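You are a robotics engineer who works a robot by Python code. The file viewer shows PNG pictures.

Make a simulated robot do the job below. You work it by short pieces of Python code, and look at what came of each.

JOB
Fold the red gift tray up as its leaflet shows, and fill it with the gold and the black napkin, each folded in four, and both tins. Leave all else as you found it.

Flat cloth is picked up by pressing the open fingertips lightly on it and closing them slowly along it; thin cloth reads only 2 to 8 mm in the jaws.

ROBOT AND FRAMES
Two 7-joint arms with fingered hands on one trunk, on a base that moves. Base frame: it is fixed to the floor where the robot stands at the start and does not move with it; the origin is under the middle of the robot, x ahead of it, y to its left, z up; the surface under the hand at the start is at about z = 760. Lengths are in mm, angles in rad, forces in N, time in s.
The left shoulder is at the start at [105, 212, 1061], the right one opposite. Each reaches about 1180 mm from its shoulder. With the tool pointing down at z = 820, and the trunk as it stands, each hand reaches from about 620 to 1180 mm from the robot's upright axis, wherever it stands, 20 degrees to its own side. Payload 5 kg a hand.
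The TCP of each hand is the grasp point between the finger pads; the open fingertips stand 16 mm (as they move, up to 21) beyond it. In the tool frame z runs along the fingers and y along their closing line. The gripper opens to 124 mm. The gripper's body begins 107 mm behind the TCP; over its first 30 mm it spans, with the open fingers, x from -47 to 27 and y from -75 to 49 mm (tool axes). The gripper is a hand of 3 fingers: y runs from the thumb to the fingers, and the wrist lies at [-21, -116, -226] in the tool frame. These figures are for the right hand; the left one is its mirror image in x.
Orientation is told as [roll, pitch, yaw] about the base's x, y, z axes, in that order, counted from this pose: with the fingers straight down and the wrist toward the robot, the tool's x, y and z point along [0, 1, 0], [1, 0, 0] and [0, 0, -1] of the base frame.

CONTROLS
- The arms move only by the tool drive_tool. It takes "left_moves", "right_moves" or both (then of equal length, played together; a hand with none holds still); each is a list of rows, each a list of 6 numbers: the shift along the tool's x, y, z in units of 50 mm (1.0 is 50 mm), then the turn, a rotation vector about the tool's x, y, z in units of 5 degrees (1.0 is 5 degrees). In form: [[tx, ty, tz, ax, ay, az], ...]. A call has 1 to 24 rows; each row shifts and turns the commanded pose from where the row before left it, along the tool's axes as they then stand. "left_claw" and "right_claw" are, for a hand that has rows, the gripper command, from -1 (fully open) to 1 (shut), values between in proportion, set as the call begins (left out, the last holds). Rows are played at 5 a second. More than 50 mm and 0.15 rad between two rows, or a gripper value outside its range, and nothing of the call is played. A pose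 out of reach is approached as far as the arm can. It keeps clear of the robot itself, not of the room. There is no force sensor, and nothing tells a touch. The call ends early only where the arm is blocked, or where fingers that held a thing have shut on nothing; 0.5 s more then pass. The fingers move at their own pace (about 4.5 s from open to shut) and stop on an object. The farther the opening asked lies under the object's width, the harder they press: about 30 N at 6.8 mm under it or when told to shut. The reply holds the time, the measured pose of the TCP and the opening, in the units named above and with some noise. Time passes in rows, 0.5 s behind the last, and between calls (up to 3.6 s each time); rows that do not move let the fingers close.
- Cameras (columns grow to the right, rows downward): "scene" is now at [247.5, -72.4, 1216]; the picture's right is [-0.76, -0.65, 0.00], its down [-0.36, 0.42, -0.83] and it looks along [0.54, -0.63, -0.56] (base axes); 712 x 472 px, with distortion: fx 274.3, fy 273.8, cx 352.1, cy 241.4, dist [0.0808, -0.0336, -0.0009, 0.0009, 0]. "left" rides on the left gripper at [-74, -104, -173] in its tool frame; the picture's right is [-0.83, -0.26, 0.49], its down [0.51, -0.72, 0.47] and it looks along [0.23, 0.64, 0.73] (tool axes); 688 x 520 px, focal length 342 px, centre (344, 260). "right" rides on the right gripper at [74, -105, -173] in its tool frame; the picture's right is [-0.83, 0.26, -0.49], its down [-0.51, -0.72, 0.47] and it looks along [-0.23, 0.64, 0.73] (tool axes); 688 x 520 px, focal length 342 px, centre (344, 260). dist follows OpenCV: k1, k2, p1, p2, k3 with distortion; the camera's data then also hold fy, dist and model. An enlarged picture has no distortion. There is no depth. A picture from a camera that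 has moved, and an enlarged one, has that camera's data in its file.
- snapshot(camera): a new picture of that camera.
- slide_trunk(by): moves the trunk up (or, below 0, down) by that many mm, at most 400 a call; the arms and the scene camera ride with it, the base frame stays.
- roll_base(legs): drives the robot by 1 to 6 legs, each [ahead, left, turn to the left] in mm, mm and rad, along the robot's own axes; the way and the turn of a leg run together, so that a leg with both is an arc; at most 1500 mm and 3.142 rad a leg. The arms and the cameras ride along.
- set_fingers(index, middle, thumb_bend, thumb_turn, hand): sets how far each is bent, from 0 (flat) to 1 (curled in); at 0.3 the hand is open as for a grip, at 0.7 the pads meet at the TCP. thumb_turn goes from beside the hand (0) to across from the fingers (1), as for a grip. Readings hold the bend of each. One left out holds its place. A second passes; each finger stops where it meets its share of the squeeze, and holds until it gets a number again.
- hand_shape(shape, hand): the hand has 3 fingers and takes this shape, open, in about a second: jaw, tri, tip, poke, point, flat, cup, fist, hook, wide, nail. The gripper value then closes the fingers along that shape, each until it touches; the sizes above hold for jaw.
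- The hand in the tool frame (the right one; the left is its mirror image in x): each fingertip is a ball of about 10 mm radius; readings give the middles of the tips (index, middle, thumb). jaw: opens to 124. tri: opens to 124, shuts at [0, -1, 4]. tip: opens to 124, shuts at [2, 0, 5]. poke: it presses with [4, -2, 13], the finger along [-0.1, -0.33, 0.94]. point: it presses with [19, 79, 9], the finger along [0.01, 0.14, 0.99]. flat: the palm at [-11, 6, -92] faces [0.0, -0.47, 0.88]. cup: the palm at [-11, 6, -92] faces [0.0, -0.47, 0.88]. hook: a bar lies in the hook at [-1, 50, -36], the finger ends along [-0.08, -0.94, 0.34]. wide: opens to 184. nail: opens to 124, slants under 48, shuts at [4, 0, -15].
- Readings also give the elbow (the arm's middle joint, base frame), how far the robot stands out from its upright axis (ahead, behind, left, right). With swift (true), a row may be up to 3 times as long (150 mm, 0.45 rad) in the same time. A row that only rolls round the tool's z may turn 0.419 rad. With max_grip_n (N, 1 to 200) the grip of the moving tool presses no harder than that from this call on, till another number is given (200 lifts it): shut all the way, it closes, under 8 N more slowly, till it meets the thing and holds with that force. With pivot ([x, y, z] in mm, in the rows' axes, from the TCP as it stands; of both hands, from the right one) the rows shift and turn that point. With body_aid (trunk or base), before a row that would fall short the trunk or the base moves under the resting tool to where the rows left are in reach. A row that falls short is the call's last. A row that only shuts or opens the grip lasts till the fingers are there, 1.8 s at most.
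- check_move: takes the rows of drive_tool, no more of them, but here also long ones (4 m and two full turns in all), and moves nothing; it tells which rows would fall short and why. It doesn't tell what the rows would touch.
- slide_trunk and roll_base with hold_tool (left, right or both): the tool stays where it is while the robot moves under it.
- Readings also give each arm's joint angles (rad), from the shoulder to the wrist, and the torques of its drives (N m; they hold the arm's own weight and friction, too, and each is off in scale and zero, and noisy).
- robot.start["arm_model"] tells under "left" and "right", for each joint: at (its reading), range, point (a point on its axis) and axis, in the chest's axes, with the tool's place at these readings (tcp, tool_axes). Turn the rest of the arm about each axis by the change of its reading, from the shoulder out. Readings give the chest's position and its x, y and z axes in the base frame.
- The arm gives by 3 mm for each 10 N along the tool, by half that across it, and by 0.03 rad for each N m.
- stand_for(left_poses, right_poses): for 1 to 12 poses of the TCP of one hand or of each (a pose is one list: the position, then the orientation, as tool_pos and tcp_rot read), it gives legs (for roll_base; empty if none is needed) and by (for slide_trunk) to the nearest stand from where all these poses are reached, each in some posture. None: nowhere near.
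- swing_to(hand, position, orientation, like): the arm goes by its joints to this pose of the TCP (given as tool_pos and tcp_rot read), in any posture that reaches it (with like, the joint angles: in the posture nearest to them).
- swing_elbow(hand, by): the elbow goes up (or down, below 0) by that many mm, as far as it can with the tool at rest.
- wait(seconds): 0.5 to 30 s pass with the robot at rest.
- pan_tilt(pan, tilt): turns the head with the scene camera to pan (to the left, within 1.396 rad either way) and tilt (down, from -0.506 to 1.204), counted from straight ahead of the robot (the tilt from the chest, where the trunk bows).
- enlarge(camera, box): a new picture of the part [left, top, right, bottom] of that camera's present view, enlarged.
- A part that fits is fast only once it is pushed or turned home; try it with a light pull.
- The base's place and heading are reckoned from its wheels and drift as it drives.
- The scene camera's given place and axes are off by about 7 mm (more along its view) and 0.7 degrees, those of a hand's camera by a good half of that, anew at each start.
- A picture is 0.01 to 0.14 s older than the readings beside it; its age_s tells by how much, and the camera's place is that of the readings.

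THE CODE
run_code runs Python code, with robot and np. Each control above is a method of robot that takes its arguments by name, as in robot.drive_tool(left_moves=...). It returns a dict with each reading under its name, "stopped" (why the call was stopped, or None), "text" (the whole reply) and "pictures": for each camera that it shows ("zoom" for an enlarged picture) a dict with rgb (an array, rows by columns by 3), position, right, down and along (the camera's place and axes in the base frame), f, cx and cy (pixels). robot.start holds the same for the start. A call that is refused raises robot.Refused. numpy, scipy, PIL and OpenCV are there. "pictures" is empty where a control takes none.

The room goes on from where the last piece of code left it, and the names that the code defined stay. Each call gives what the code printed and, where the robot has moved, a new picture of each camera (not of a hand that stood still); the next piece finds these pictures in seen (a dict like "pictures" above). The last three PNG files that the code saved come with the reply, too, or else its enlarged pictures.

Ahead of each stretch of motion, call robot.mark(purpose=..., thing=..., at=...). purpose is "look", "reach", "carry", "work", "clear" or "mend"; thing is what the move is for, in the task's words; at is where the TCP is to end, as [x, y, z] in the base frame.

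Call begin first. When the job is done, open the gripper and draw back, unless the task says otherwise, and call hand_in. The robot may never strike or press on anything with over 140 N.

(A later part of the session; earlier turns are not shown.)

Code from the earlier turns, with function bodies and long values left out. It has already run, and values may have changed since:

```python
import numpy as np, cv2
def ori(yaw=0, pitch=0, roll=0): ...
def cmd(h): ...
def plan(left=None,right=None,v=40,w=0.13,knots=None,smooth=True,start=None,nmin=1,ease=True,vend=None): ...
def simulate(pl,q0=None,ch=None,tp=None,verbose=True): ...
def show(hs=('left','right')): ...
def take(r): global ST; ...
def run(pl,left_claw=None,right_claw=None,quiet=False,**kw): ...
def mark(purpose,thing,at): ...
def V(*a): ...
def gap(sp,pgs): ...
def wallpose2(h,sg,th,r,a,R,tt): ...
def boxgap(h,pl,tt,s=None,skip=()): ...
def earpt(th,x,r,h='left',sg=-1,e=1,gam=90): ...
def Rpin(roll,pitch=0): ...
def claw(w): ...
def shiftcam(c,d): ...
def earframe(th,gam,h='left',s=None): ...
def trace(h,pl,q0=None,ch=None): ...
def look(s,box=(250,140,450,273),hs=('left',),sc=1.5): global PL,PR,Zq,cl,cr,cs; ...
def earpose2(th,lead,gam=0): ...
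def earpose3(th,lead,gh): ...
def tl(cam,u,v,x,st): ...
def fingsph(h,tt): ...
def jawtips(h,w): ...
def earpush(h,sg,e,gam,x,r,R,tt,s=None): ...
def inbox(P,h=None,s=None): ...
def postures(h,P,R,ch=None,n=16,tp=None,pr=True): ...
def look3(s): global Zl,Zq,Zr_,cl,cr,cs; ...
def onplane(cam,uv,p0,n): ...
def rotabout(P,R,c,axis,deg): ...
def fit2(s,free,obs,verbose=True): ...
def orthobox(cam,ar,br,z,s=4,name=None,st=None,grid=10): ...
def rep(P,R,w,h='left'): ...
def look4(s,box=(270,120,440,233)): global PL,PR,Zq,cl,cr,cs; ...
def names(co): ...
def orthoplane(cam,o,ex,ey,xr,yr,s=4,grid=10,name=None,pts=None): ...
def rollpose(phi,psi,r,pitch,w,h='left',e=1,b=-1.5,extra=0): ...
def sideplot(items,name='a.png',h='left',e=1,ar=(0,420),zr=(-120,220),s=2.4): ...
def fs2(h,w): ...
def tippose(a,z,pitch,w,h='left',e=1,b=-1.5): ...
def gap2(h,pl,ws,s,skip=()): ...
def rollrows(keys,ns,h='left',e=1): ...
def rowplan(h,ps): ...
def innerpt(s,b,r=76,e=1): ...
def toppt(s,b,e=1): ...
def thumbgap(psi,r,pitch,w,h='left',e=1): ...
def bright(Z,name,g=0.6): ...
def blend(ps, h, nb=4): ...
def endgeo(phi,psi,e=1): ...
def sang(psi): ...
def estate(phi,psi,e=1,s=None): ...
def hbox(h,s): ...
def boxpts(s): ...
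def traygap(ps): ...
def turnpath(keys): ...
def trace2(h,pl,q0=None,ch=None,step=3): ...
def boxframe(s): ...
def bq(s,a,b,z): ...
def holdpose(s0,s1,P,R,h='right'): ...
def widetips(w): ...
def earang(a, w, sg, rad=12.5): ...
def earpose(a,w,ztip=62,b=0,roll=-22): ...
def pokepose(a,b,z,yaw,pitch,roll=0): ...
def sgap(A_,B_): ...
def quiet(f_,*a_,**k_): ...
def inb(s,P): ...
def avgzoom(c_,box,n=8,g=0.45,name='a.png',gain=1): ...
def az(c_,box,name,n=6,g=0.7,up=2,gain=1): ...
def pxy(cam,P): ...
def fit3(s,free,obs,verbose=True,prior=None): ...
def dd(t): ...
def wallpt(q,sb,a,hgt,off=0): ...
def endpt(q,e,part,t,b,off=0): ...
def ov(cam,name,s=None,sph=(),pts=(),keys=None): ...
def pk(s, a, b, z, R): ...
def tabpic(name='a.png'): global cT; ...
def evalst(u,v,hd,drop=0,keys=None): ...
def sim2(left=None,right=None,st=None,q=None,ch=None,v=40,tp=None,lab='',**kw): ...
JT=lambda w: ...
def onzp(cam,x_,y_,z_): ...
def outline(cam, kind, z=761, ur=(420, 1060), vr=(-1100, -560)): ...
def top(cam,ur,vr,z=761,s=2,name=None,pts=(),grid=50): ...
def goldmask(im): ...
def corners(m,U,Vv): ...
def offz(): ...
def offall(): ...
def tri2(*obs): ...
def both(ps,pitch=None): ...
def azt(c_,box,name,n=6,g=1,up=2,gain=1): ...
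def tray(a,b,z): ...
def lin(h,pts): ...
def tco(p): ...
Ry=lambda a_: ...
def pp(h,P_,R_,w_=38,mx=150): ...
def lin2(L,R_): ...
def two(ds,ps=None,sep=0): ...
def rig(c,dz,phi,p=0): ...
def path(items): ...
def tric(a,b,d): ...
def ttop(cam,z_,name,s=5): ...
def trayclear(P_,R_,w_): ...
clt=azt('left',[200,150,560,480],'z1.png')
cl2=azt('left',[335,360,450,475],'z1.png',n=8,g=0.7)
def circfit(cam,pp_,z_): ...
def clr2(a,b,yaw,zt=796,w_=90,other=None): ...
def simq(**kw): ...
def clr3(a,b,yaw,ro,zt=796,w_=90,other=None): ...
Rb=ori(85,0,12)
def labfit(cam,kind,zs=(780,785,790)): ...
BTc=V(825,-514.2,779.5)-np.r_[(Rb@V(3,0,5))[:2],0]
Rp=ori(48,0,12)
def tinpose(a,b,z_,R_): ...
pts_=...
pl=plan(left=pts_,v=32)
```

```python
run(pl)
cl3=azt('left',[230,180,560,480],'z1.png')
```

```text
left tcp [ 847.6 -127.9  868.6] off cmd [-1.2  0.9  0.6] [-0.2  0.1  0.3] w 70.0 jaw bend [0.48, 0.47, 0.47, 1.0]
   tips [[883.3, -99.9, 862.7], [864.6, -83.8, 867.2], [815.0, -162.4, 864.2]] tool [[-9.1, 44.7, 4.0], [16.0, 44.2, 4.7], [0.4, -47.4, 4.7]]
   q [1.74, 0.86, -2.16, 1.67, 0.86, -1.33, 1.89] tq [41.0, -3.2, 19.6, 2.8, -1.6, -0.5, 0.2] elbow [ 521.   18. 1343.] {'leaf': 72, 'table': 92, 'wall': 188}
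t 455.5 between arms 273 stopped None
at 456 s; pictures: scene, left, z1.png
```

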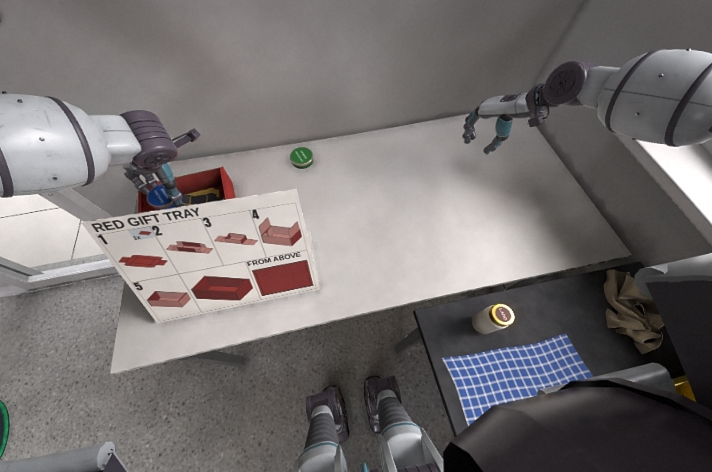

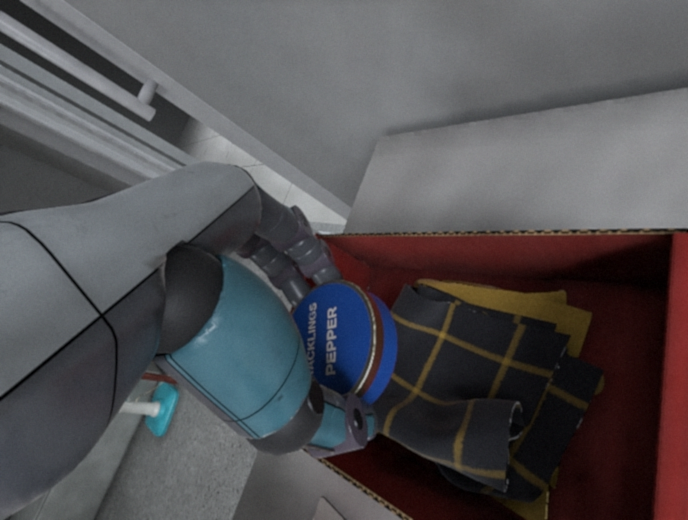

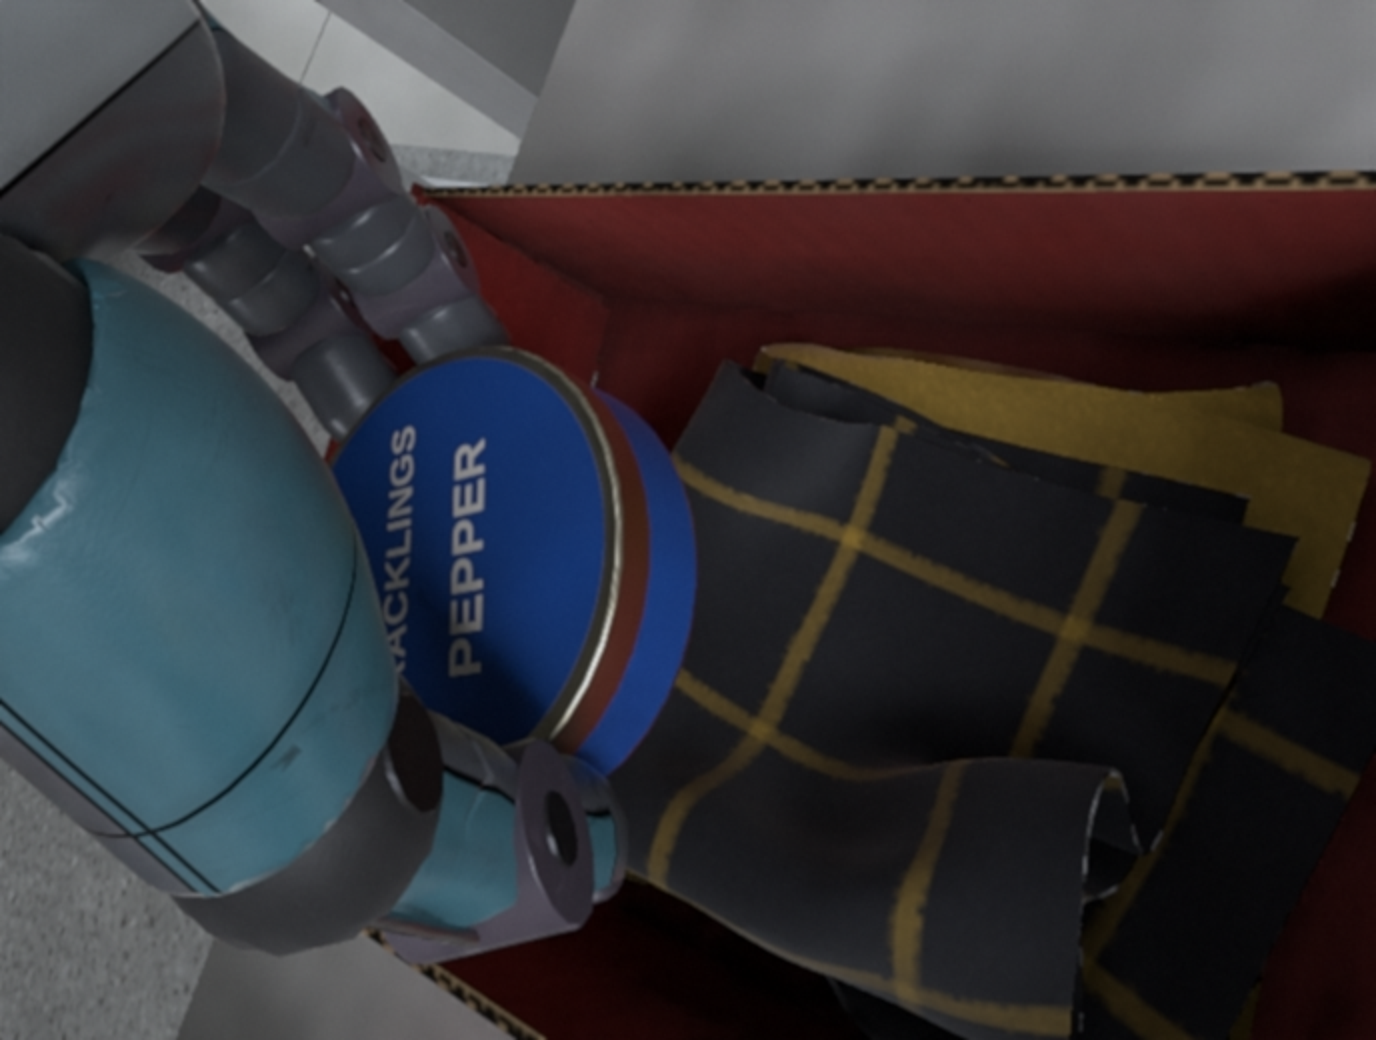

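```python
cl4=azt('left',[370,260,630,520],'z1.png',g=0.7)
for nm,p_ in dict(farL=(415,190),far2=(900,188),far3=(1370,182),near1=(368,930),near2=(520,1030)).items(): print(nm,tco(onzp(cl3,*p_,842)).round(1))
# same napkin points in two views
prs={'wave top edge':((820,828),(1115,768)),'cross1':((688,612),(765,735)),'cross2':((838,573),(853,540)),'cross3':((886,745),(1075,630)),'foldL':((868,420),(728,363)),'corner top':((1033,833),(1298,540)),'wave cross':((625,800),(908,992))}
for nm,(a_,b_) in prs.items():
    o_=tri2((clt,*a_),(cl3,*b_));P_=o_[0] if isinstance(o_,tuple) else o_
    print(nm,tco(P_).round(1),o_[1] if isinstance(o_,tuple) else '')
```

```text
farL [121.3  71.2 842. ]
far2 [-10.9  69.5 842. ]
far3 [-79.3  69.2 842. ]
near1 [ 65.1 -85.  842. ]
near2 [ 24.4 -84.7 842. ]
Traceback (most recent call last):
  File "code308", line 6, in <module>
    o_=tri2((clt,*a_),(cl3,*b_));P_=o_[0] if isinstance(o_,tuple) else o_
  File "code207", line 3, in tri2
    for cam,(x_,y_) in obs:
        ^^^^^^^^^^^
ValueError: too many values to unpack (expected 2)
at 456 s; pictures: z1.png
```

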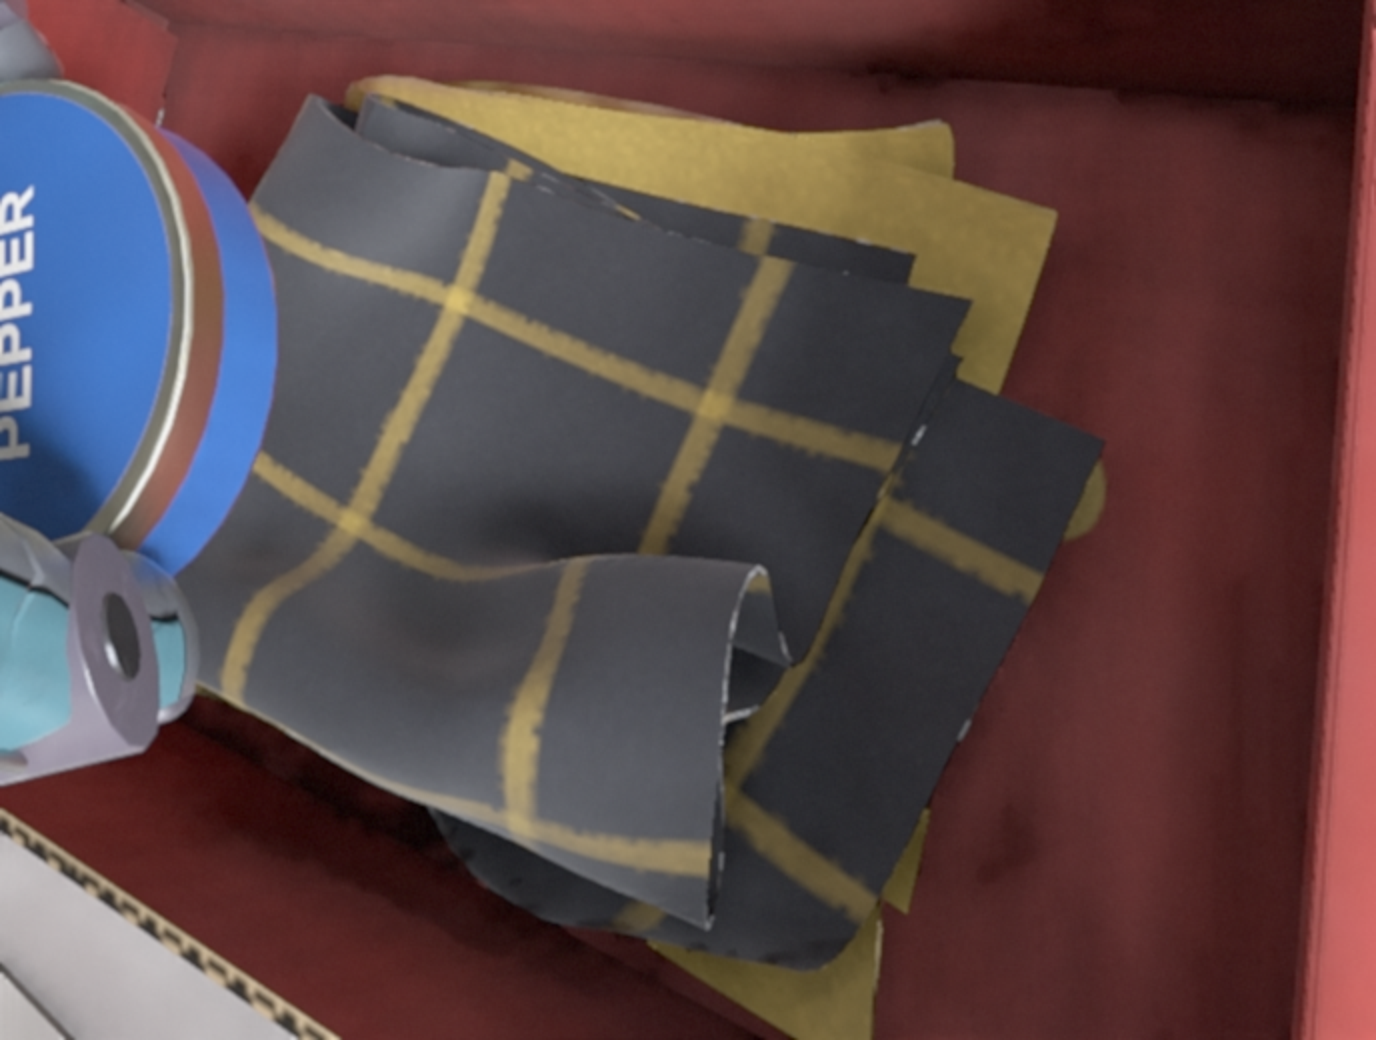

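```python
for nm,(a_,b_) in prs.items():
    o_=tri2((clt,a_),(cl3,b_));P_=o_[0] if isinstance(o_,tuple) else o_
    print(nm,tco(P_).round(1),o_[1] if isinstance(o_,tuple) else '')
o_=tri2((cl2,(482,690)),(cl4,(708,925)));print('near corner',o_, tco(o_[0] if isinstance(o_,tuple) else o_).round(1))
```

```text
wave top edge [-39.8 -16.1 771. ] [0.7, 0.7]
cross1 [ 38.7 -32.5 758.5] [0.1, 0.1]
cross2 [ 28.8  16.7 754.6] [0.5, 0.5]
cross3 [-24.6   7.6 757.7] [0.4, 0.4]
foldL [ 54.2  49.4 785. ] [0.9, 0.9]
corner top [-60.8  32.7 762. ] [0.4, 0.4]
wave cross [-12.  -66.2 775.5] [0.7, 0.7]
near corner (array([ 797.2, -215.4,  767.3]), [0.4, 0.4]) [-38.9 -69.6 767.3]
at 456 s; pictures: none, as the robot has not moved
```

```python
Pb=tinpose(43,-13,792,Rp)
pl=plan(left=[(Pb+V(0,0,25),Rp),(Pb,Rp)],v=16)
simulate(pl,tp=JT(72))
print([trayclear(P_,R_,84) for P_,R_ in pl['left'][-3:]])
run(pl)
cl5=azt('left',[230,180,560,480],'z1.png',g=0.8)
```

```text
sim left 7 rows {'leaf': 29, 'table': 14, 'wall': 188, 'err': 0, 'dq': 0} q [ 1.62  0.79 -2.17  1.56  0.81 -1.24  1.94] elbow [ 538.   -4. 1302.]
between arms 273
[{'left': 12, 'right': 92, 'far': 17, 'near': 14}, {'left': 12, 'right': 91, 'far': 16, 'near': 14}, {'left': 12, 'right': 91, 'far': 16, 'near': 14}]
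left tcp [ 846.9 -128.6  792.4] off cmd [-1.   0.3  0.4] [-0.1  0.1  0.3] w 69.8 jaw bend [0.48, 0.48, 0.47, 1.0]
   tips [[881.3, -101.3, 785.8], [863.9, -85.6, 791.2], [814.3, -163.1, 788.0]] tool [[-8.7, 43.3, 4.8], [15.3, 43.4, 4.4], [0.4, -47.4, 4.7]]
   q [1.61, 0.8, -2.15, 1.56, 0.8, -1.25, 1.94] tq [41.5, -0.5, 18.2, 2.8, -1.4, -0.4, 0.2] elbow [ 535.   -2. 1298.] {'leaf': 27, 'table': 15, 'wall': 189}
t 457.8 between arms 273 stopped None
at 458 s; pictures: scene, left, z1.png
```

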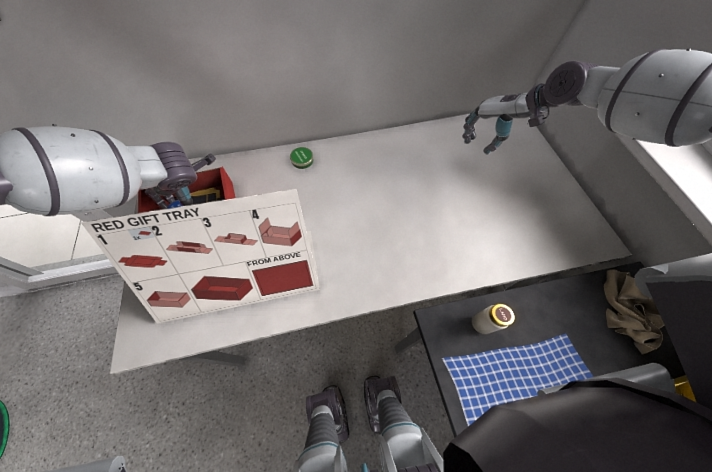

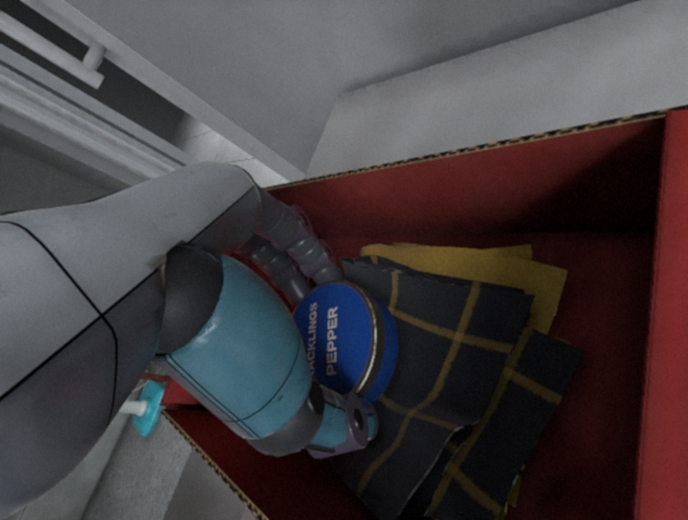

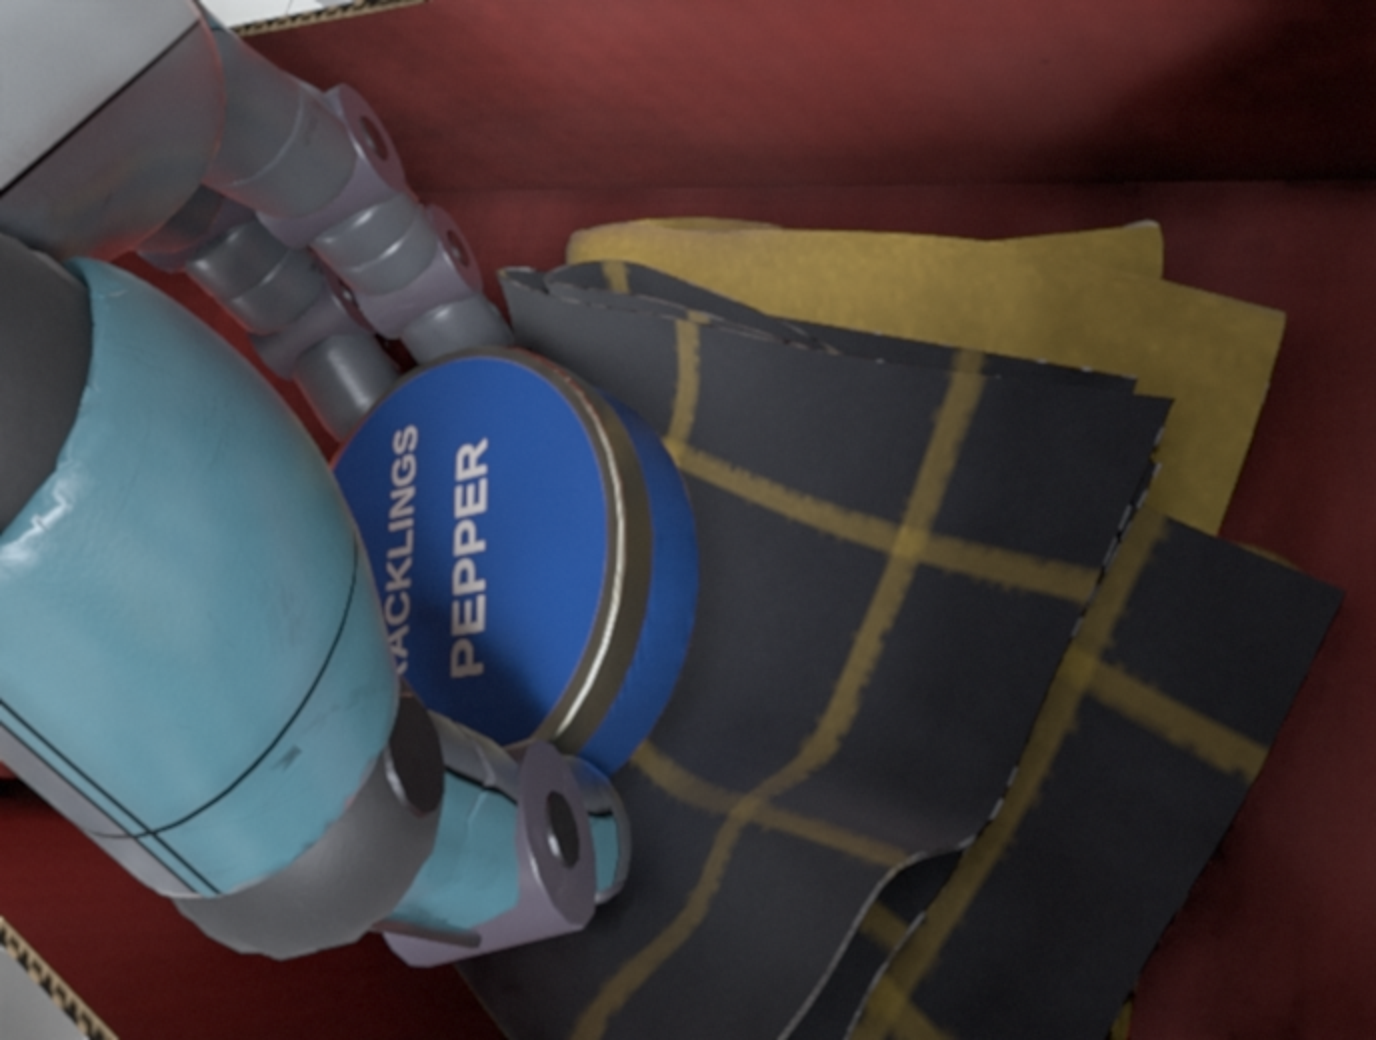

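```python
run(lin('left',[(Pb+V(0,0,-4),Rp)]))
mark("clear","blue tin",Pb+V(0,0,85))
r_c=take(robot.drive_tool(left_moves=[[0]*6],left_claw=claw(86)))
show(('left',))
cl6=azt('left',[230,180,560,480],'z1.png',g=0.8)
```

```text
left tcp [ 846.5 -128.5  789.2] off cmd [-1.3  0.4  1.2] [-0.1  0.1  0.3] w 69.6 jaw bend [0.48, 0.48, 0.47, 1.0]
   tips [[880.9, -101.2, 782.6], [863.5, -85.5, 788.0], [814.0, -163.0, 784.8]] tool [[-8.7, 43.3, 4.8], [15.3, 43.4, 4.4], [0.4, -47.4, 4.7]]
   q [1.6, 0.8, -2.15, 1.55, 0.8, -1.25, 1.94] tq [41.2, 0.1, 17.6, 3.3, -1.4, -0.5, 0.2] elbow [ 535.   -3. 1296.] {'leaf': 24, 'table': 11, 'wall': 190}
t 458.3 between arms 273 stopped None
left tcp [ 846.5 -128.6  789.2] off cmd [-1.3  0.3  1.2] [-0.1  0.1  0.3] w 86.4 jaw bend [0.42, 0.42, 0.42, 0.99]
   tips [[886.1, -93.0, 782.6], [869.1, -77.6, 787.8], [809.9, -169.0, 785.1]] tool [[-7.1, 52.9, 5.1], [16.4, 53.1, 4.8], [-0.4, -54.6, 4.2]]
   q [1.6, 0.8, -2.15, 1.55, 0.8, -1.25, 1.94] tq [41.0, 0.0, 18.0, 3.0, -1.4, -0.6, 0.2] elbow [ 535.   -3. 1296.] {'leaf': 25, 'table': 12, 'wall': 189}
t 459.9 between arms 273 stopped None
at 460 s; pictures: scene, left, z1.png
```

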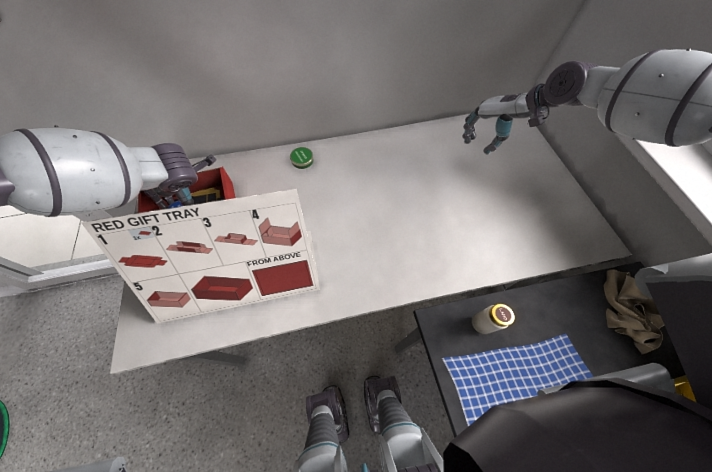

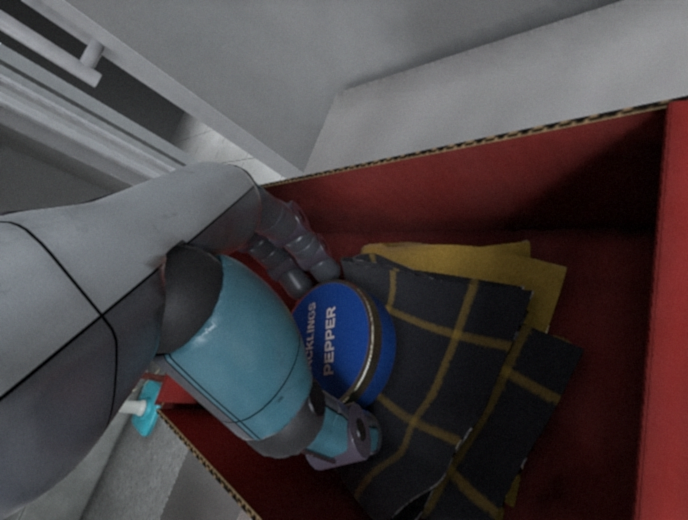

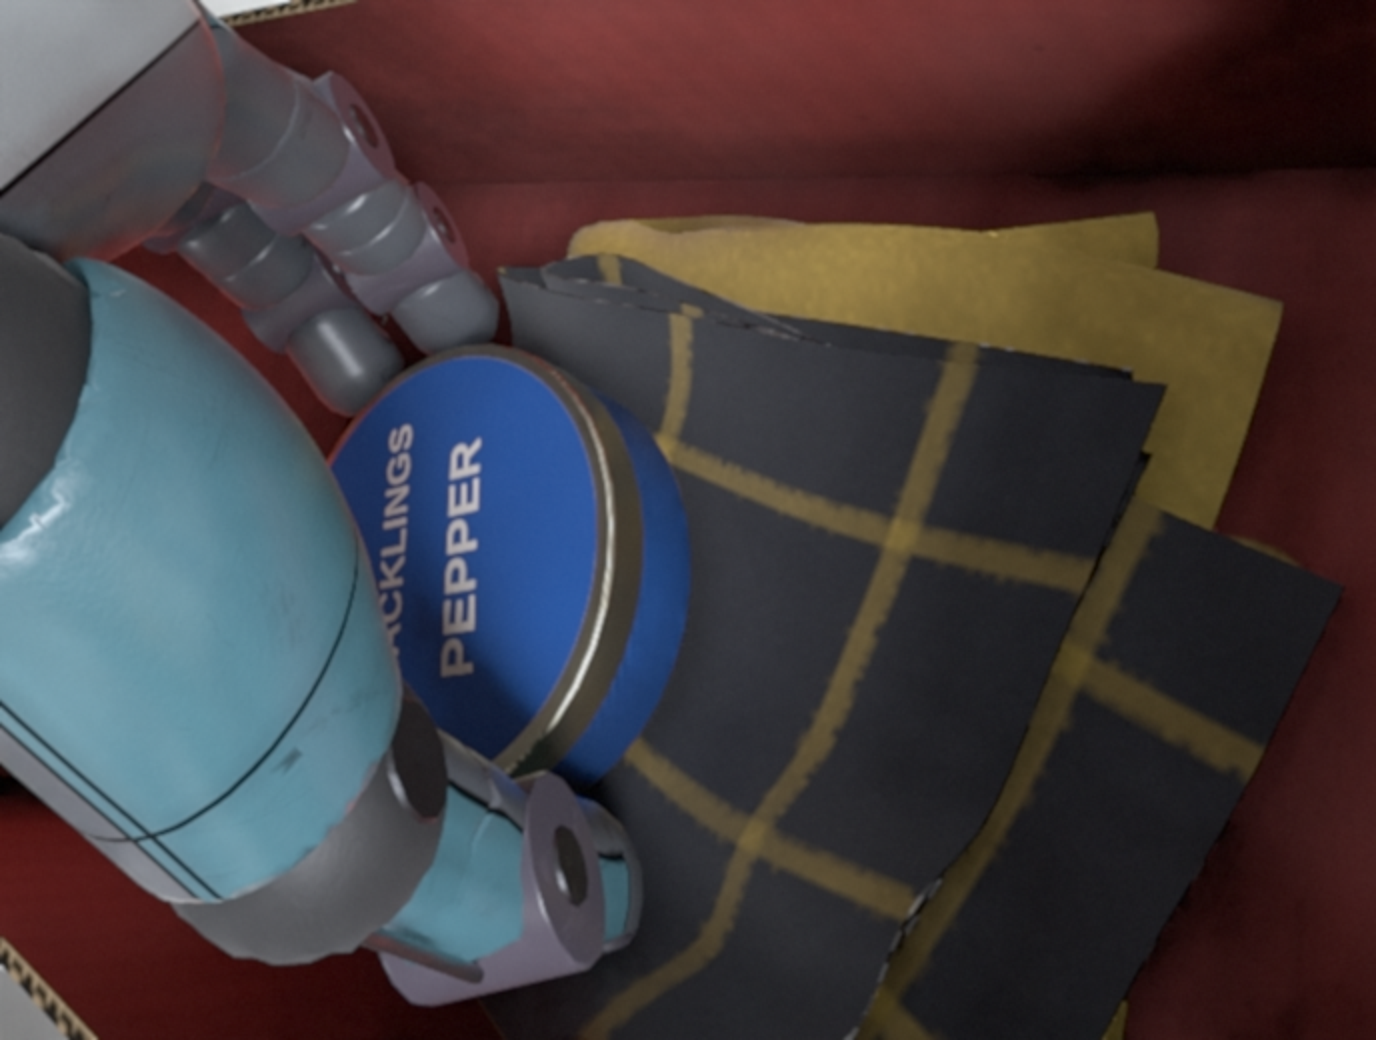

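```python
pl=plan(left=[(Pb+V(0,0,45),Rp),(Pb+V(0,-6,88),Rp)],v=25)
simulate(pl,tp=JT(86))
print([trayclear(P_,R_,86) for P_,R_ in pl['left']])
run(pl)
cl7=azt('left',[280,220,630,520],'z1.png',g=0.8)
labfit(cl7,'blue',zs=(790,795))
ttop(cl7,772,'z2.png')
```

```text
sim left 6 rows {'leaf': 25, 'table': 11, 'wall': 188, 'err': 0, 'dq': 0} q [ 1.73  0.87 -2.13  1.69  0.86 -1.36  1.88] elbow [ 520.   20. 1343.]
between arms 273
[{'left': 12, 'right': 91, 'far': 16, 'near': 14}, {'left': 12, 'right': 91, 'far': 16, 'near': 14}, {'left': 12, 'right': 94, 'far': 19, 'near': 14}, {'left': 13, 'right': 97, 'far': 22, 'near': 15}, {'left': 20, 'right': 99, 'far': 30, 'near': 20}, {'left': 30, 'right': 101, 'far': 35, 'near': 27}, {'left': 37, 'right': 103, 'far': 40, 'near': 33}]
left tcp [ 847.2 -135.2  880.7] off cmd [-0.6 -0.4  0.7] [-0.2  0.1  0.3] w 86.2 jaw bend [0.42, 0.42, 0.42, 0.99]
   tips [[886.8, -99.7, 874.1], [869.8, -84.3, 879.2], [810.5, -175.7, 876.7]] tool [[-7.1, 52.9, 5.1], [16.4, 53.1, 4.8], [-0.4, -54.6, 4.2]]
   q [1.74, 0.87, -2.13, 1.69, 0.86, -1.36, 1.88] tq [39.9, -3.1, 19.6, 2.4, -1.6, -0.4, 0.2] elbow [ 520.   22. 1343.] {'leaf': 77, 'table': 103, 'wall': 189}
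t 461.9 between arms 273 stopped None
blue 790 (array([ 841. , -125.3,   37.5]), np.float64(0.51))
blue 795 (array([ 841.4, -128.6,   36.7]), np.float64(0.5))
at 462 s; pictures: scene, left, z1.png, z2.png
```

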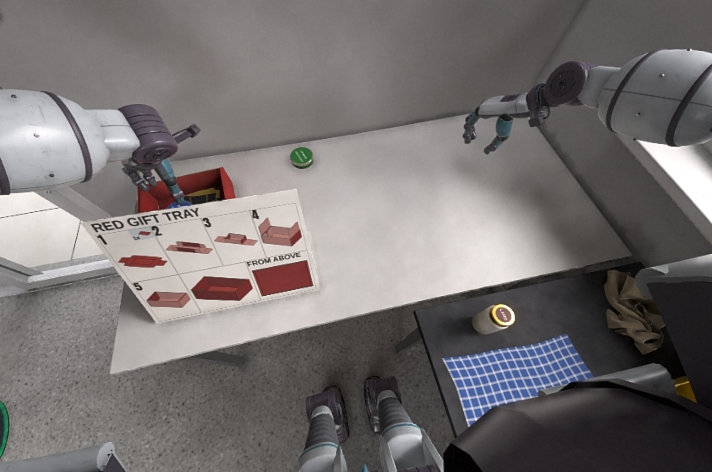

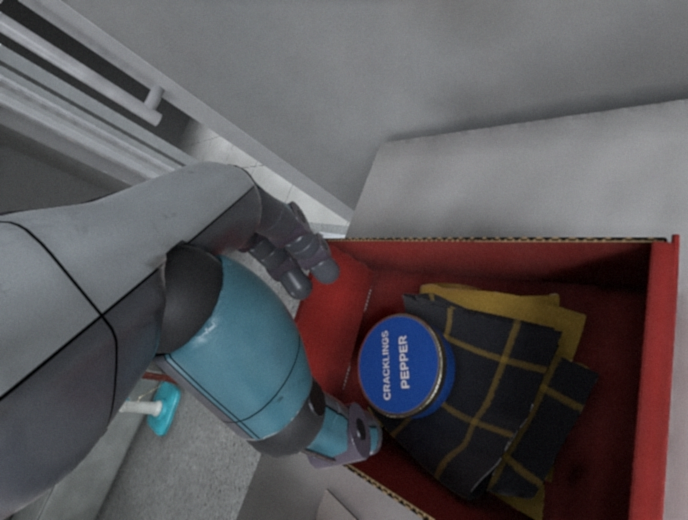

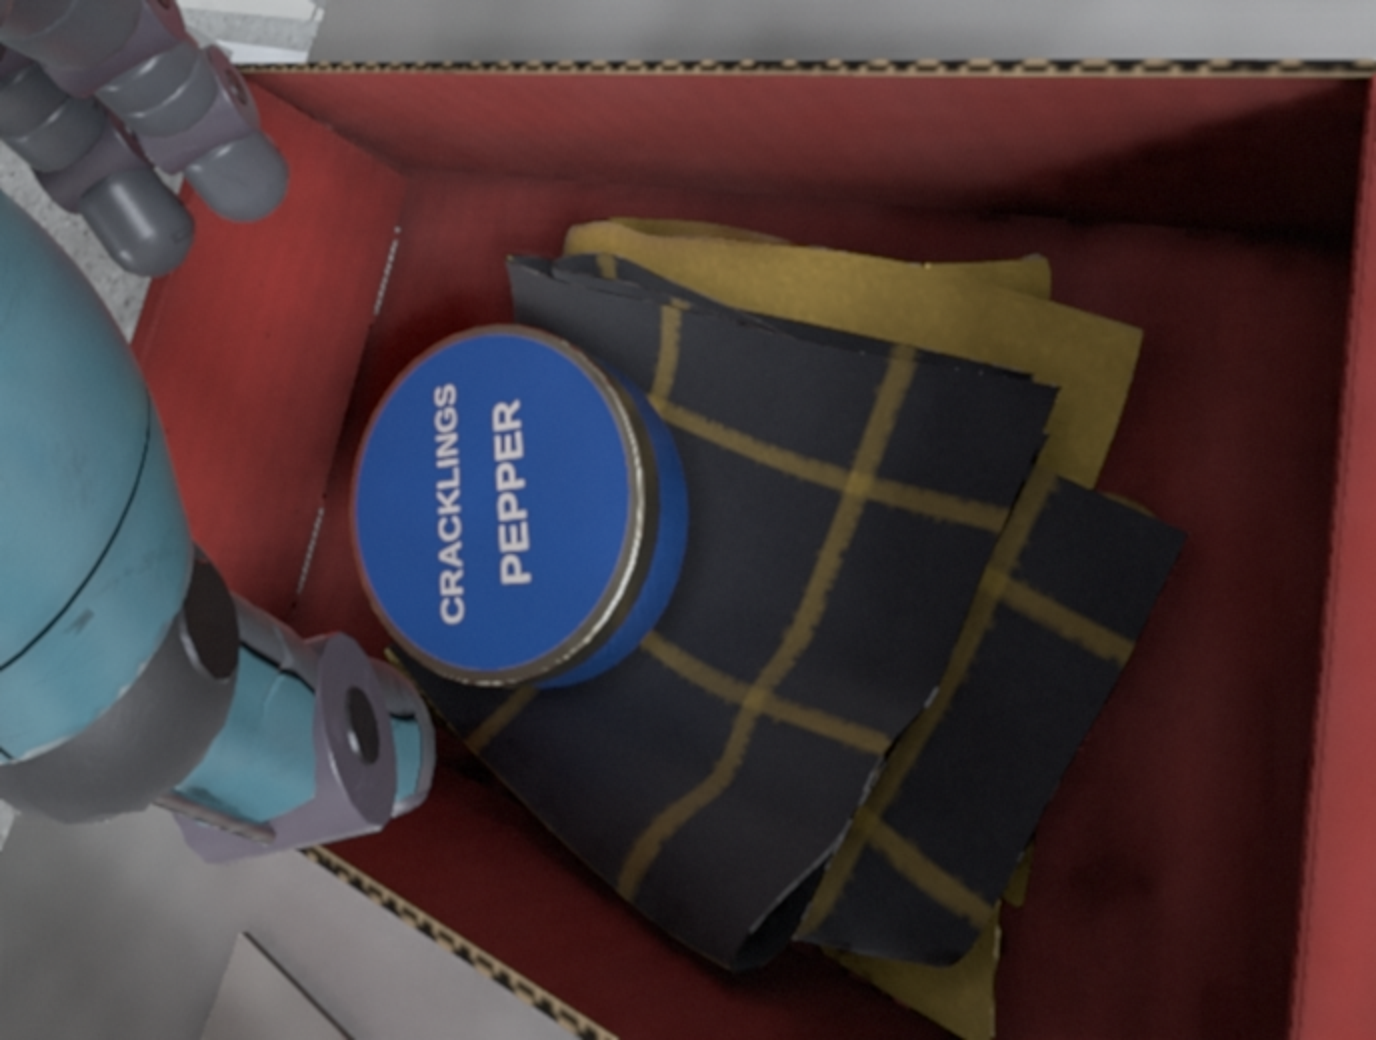

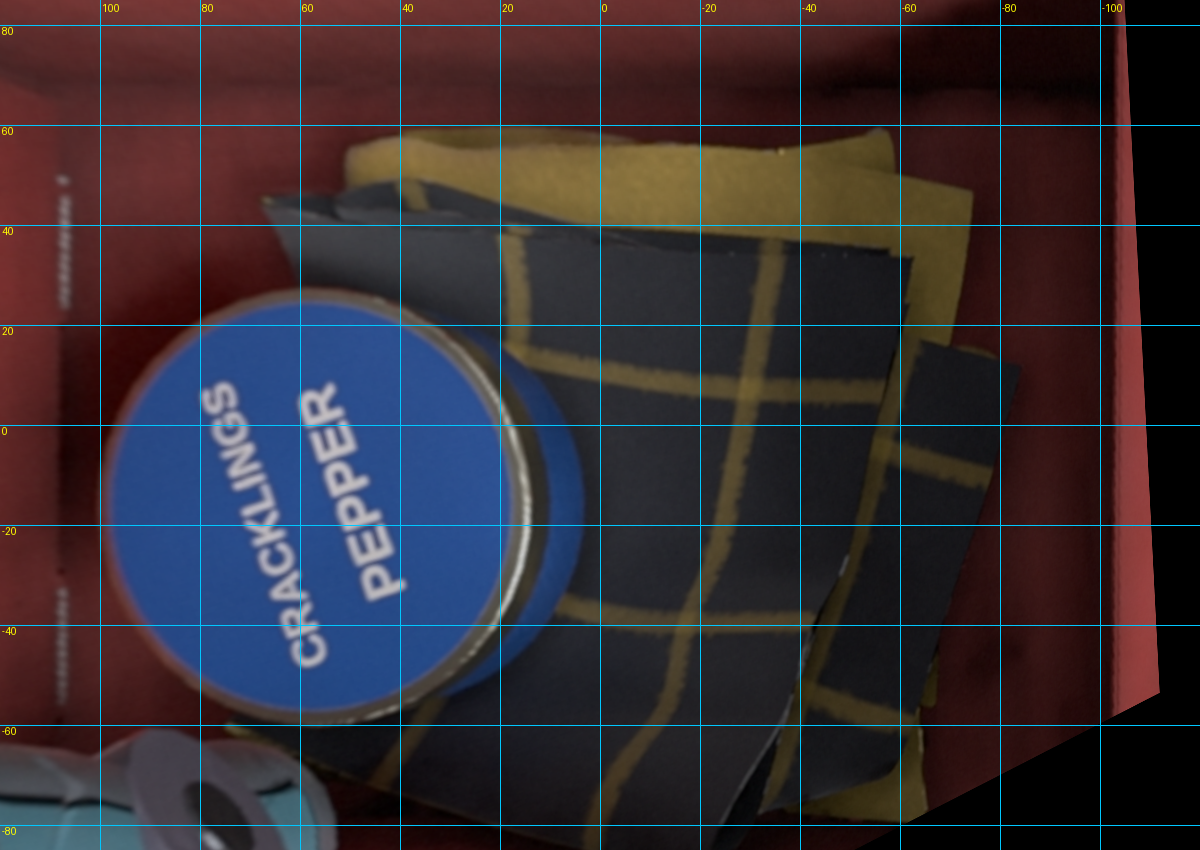

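```python
for yaw in (38,44,50):
  for ro in (0,5):
    print(yaw,ro,[clr3(a,b,yaw,ro,zt=790,w_=85,other=(43,-13)).tolist() for a,b in ((-43,-2),(-43,-7))])
st0={h:cmd(h) for h in ('left','right')}
for ya,ro in ((44,0),(50,0),(44,4)):
    Rg=ori(ya,0,ro);Rq=ori(44,0,ro)
    GTc=V(1001.5,-518,779)-np.r_[(Rg@V(3,0,5))[:2],0]
    print(ya,ro)
    st_,q_=simq(left=[(tray(-20,-2,892),ori(47,0,9)),(GTc+V(-25,70,100),Rg),(GTc+V(0,0,55),Rg),(GTc,Rg)],st=st0,tp=JT(104),lab='to green')
    st_,q_=simq(left=[(GTc+V(-5,8,55),Rg),(V(950,-410,893),Rg),(tray(-75,5,893),Rq),(tray(-43,-4,868),Rq),(tray(-43,-4,788),Rq)],st=st_,q=q_,tp=JT(72),lab='green to tray')
```

```text
38 0 [[102.0, 21.0, 9.0, 14.0, 26.0, 18.0, 9.0], [102.0, 21.0, 14.0, 9.0, 26.0, 14.0, 8.0]]
38 5 [[104.0, 17.0, 7.0, 15.0, 26.0, 18.0, 9.0], [104.0, 17.0, 12.0, 10.0, 26.0, 14.0, 8.0]]
44 0 [[98.0, 16.0, 12.0, 18.0, 26.0, 11.0, 9.0], [98.0, 16.0, 17.0, 13.0, 26.0, 8.0, 8.0]]
44 5 [[100.0, 12.0, 9.0, 19.0, 26.0, 12.0, 9.0], [100.0, 12.0, 14.0, 14.0, 26.0, 9.0, 8.0]]
50 0 [[94.0, 11.0, 15.0, 22.0, 26.0, 5.0, 9.0], [94.0, 11.0, 20.0, 17.0, 26.0, 2.0, 8.0]]
50 5 [[96.0, 8.0, 12.0, 24.0, 26.0, 7.0, 9.0], [96.0, 8.0, 17.0, 19.0, 26.0, 3.0, 8.0]]
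44 0
    to green sim left 14 rows {'leaf': 52, 'table': 3, 'wall': 36, 'err': 0, 'dq': 1} q [ 1.47  0.12 -1.98  0.96  0.9  -1.23  1.97] elbow [ 641. -304. 1221.] | between arms 273
    green to tray sim left 14 rows {'leaf': 15, 'table': 3, 'wall': 47, 'err': 0, 'dq': 1} q [ 1.57  0.78 -2.11  1.64  0.66 -1.16  2.11] elbow [ 540.   -9. 1285.] | between arms 273
50 0
    to green sim left 14 rows {'leaf': 52, 'table': 3, 'wall': 39, 'err': 0, 'dq': 1} q [ 1.46  0.09 -1.97  0.9   0.93 -1.28  2.02] elbow [ 639. -319. 1217.] | between arms 273
    green to tray sim left 14 rows {'leaf': 15, 'table': 3, 'wall': 49, 'err': 0, 'dq': 1} q [ 1.58  0.78 -2.11  1.64  0.66 -1.16  2.11] elbow [ 540.   -9. 1285.] | between arms 273
44 4
    to green sim left 14 rows {'leaf': 55, 'table': 2, 'wall': 36, 'err': 0, 'dq': 1} q [ 1.47  0.07 -1.98  0.88  0.94 -1.26  1.9 ] elbow [ 640. -325. 1219.] | between arms 273
    green to tray sim left 14 rows {'leaf': 21, 'table': 2, 'wall': 42, 'err': 0, 'dq': 1} q [ 1.58  0.75 -2.12  1.61  0.71 -1.21  2.06] elbow [ 550.  -21. 1286.] | between arms 273
at 462 s; pictures: none, as the robot has not moved
```

```python
Rg=ori(46,0,4);Rq=ori(43,0,4)
GTc=V(1001.5,-518,778.5)-np.r_[(Rg@V(3,0,5))[:2],0]
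mark("reach","green tin",GTc)
pl=plan(left=[(tray(-20,-2,892),ori(47,0,10)),(GTc+V(-28,70,100),Rg),(GTc+V(0,0,50),Rg)],v=36)
simulate(pl,tp=JT(104))
run(pl,left_claw=claw(102))
cg2=azt('left',[300,250,480,450],'z1.png')
labfit(cg2,'green',zs=(785,))
```

```text
sim left 14 rows {'leaf': 77, 'table': 52, 'wall': 37, 'err': 0, 'dq': 1} q [ 1.53  0.11 -1.96  0.98  0.97 -1.34  1.92] elbow [ 649. -308. 1250.]
between arms 273
left tcp [1003.4 -520.2  829.2] off cmd [-0.5  0.2  0.7] [0.2 0.2 0.2] w 101.6 jaw bend [0.37, 0.37, 0.37, 0.99]
   tips [[1051.3, -482.1, 822.8], [1034.6, -465.4, 825.2], [958.6, -563.9, 825.6]] tool [[-8.7, 60.6, 5.8], [15.1, 61.1, 5.1], [1.8, -62.6, 3.7]]
   q [1.53, 0.1, -1.96, 0.97, 0.98, -1.35, 1.92] tq [52.9, -4.3, 16.5, 1.2, -1.6, -0.2, 0.2] elbow [ 649. -310. 1250.] {'leaf': 90, 'table': 52, 'wall': 37}
t 465.2 between arms 273 stopped None
green 785 (array([ 999.6, -516.2,   37. ]), np.float64(1.45))
at 465 s; pictures: scene, left, z1.png
```

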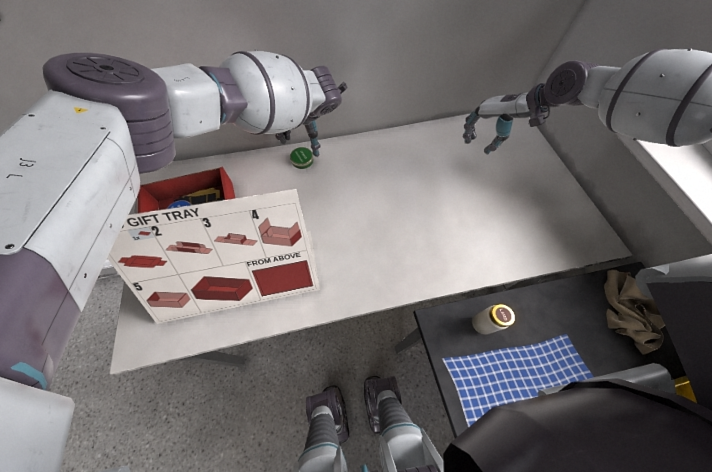

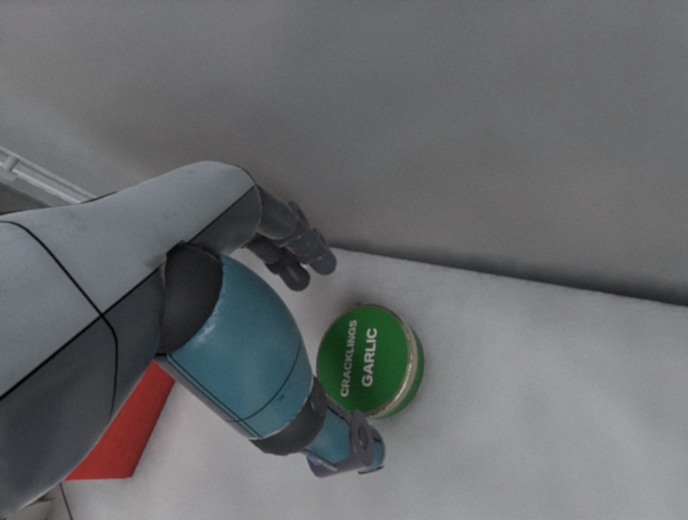

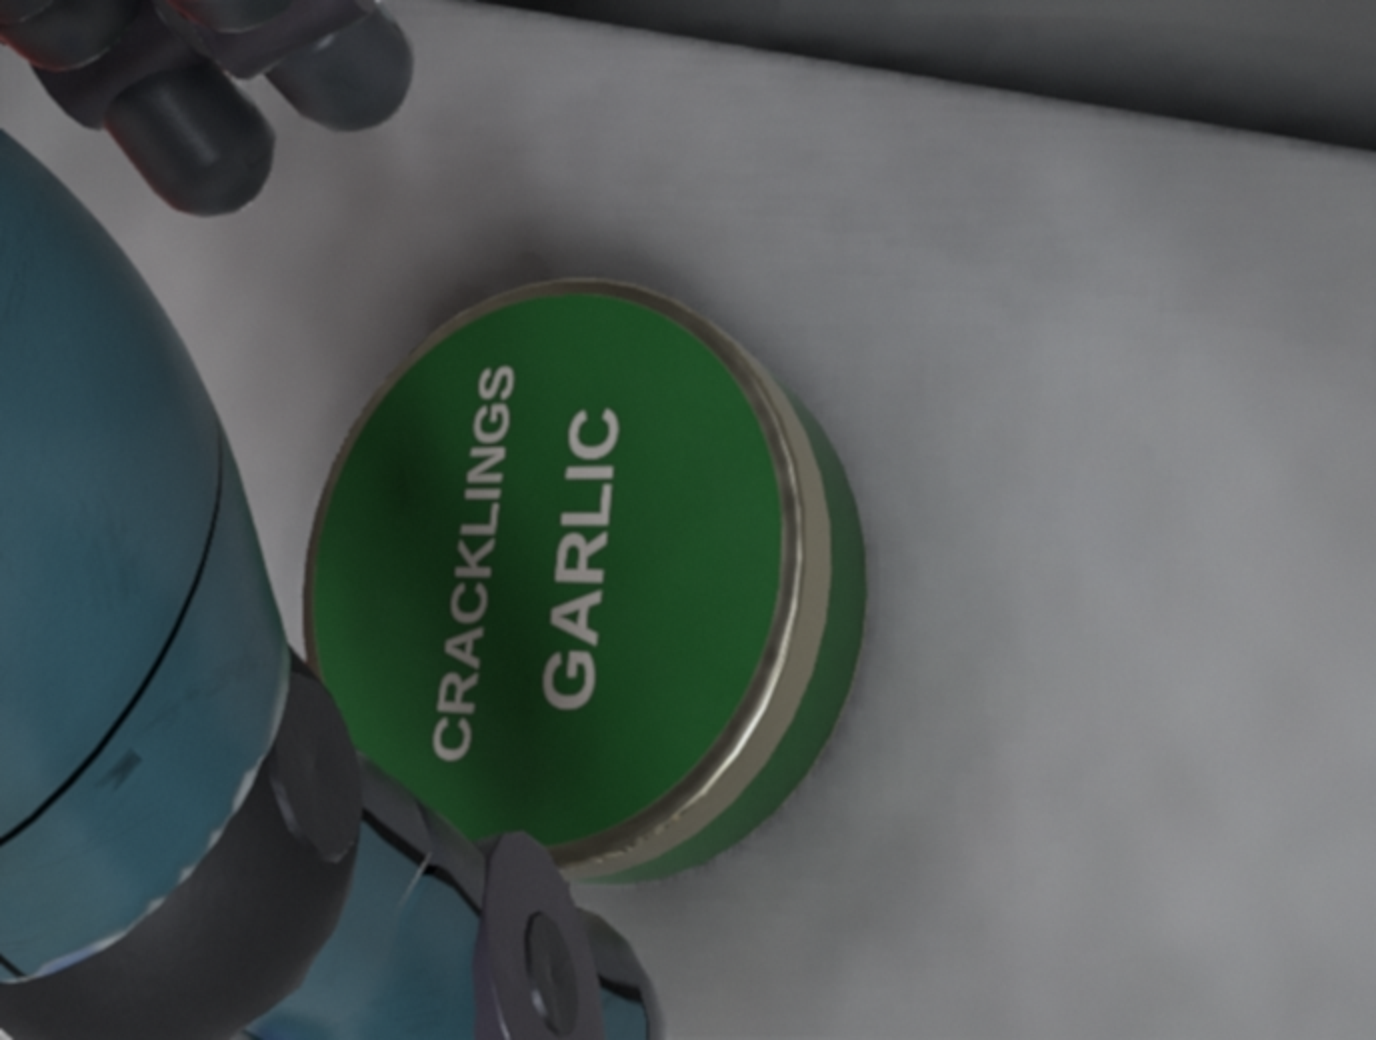

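```python
GTc=V(999.6,-516.2,778.5)-np.r_[(Rg@V(2,-1,5))[:2],0]
mark("reach","green tin",GTc)
pl=plan(left=[(GTc+V(0,0,25),Rg),(GTc,Rg)],v=16)
simulate(pl,tp=JT(102))
run(pl)
r_c=take(robot.drive_tool(left_moves=[[0]*6],left_claw=claw(55),max_grip_n=20))
show(('left',))
```

```text
sim left 5 rows {'leaf': 54, 'table': 2, 'wall': 38, 'err': 0, 'dq': 0} q [ 1.47  0.07 -1.98  0.88  0.95 -1.28  1.92] elbow [ 640. -325. 1218.]
between arms 273
left tcp [1001.8 -516.6  779.1] off cmd [-0.2  0.5  0.6] [0.2 0.2 0.2] w 101.6 jaw bend [0.37, 0.37, 0.37, 0.99]
   tips [[1049.7, -478.6, 772.7], [1033.0, -461.8, 775.1], [957.0, -560.3, 775.5]] tool [[-8.7, 60.6, 5.8], [15.1, 61.1, 5.1], [1.8, -62.6, 3.7]]
   q [1.46, 0.07, -1.96, 0.87, 0.94, -1.29, 1.91] tq [51.2, -4.8, 14.8, 1.9, -1.6, -0.1, 0.2] elbow [ 638. -325. 1215.] {'leaf': 52, 'table': 1, 'wall': 40}
t 466.5 between arms 273 stopped None
left tcp [1001.7 -516.5  778.7] off cmd [-0.3  0.6  0.2] [0.2 0.2 0.2] w 70.6 jaw bend [0.47, 0.47, 0.47, 1.0]
   tips [[1039.1, -490.8, 774.2], [1021.5, -472.5, 775.1], [969.1, -550.6, 774.6]] tool [[-9.5, 44.5, 3.8], [15.8, 45.5, 4.8], [-0.4, -47.1, 4.1]]
   q [1.46, 0.07, -1.96, 0.87, 0.94, -1.29, 1.91] tq [52.3, -5.9, 15.3, 1.3, -1.6, -0.2, 0.2] elbow [ 638. -325. 1215.] {'leaf': 52, 'table': 2, 'wall': 45}
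t 468.0 between arms 273 stopped None
at 468 s; pictures: scene, left
```

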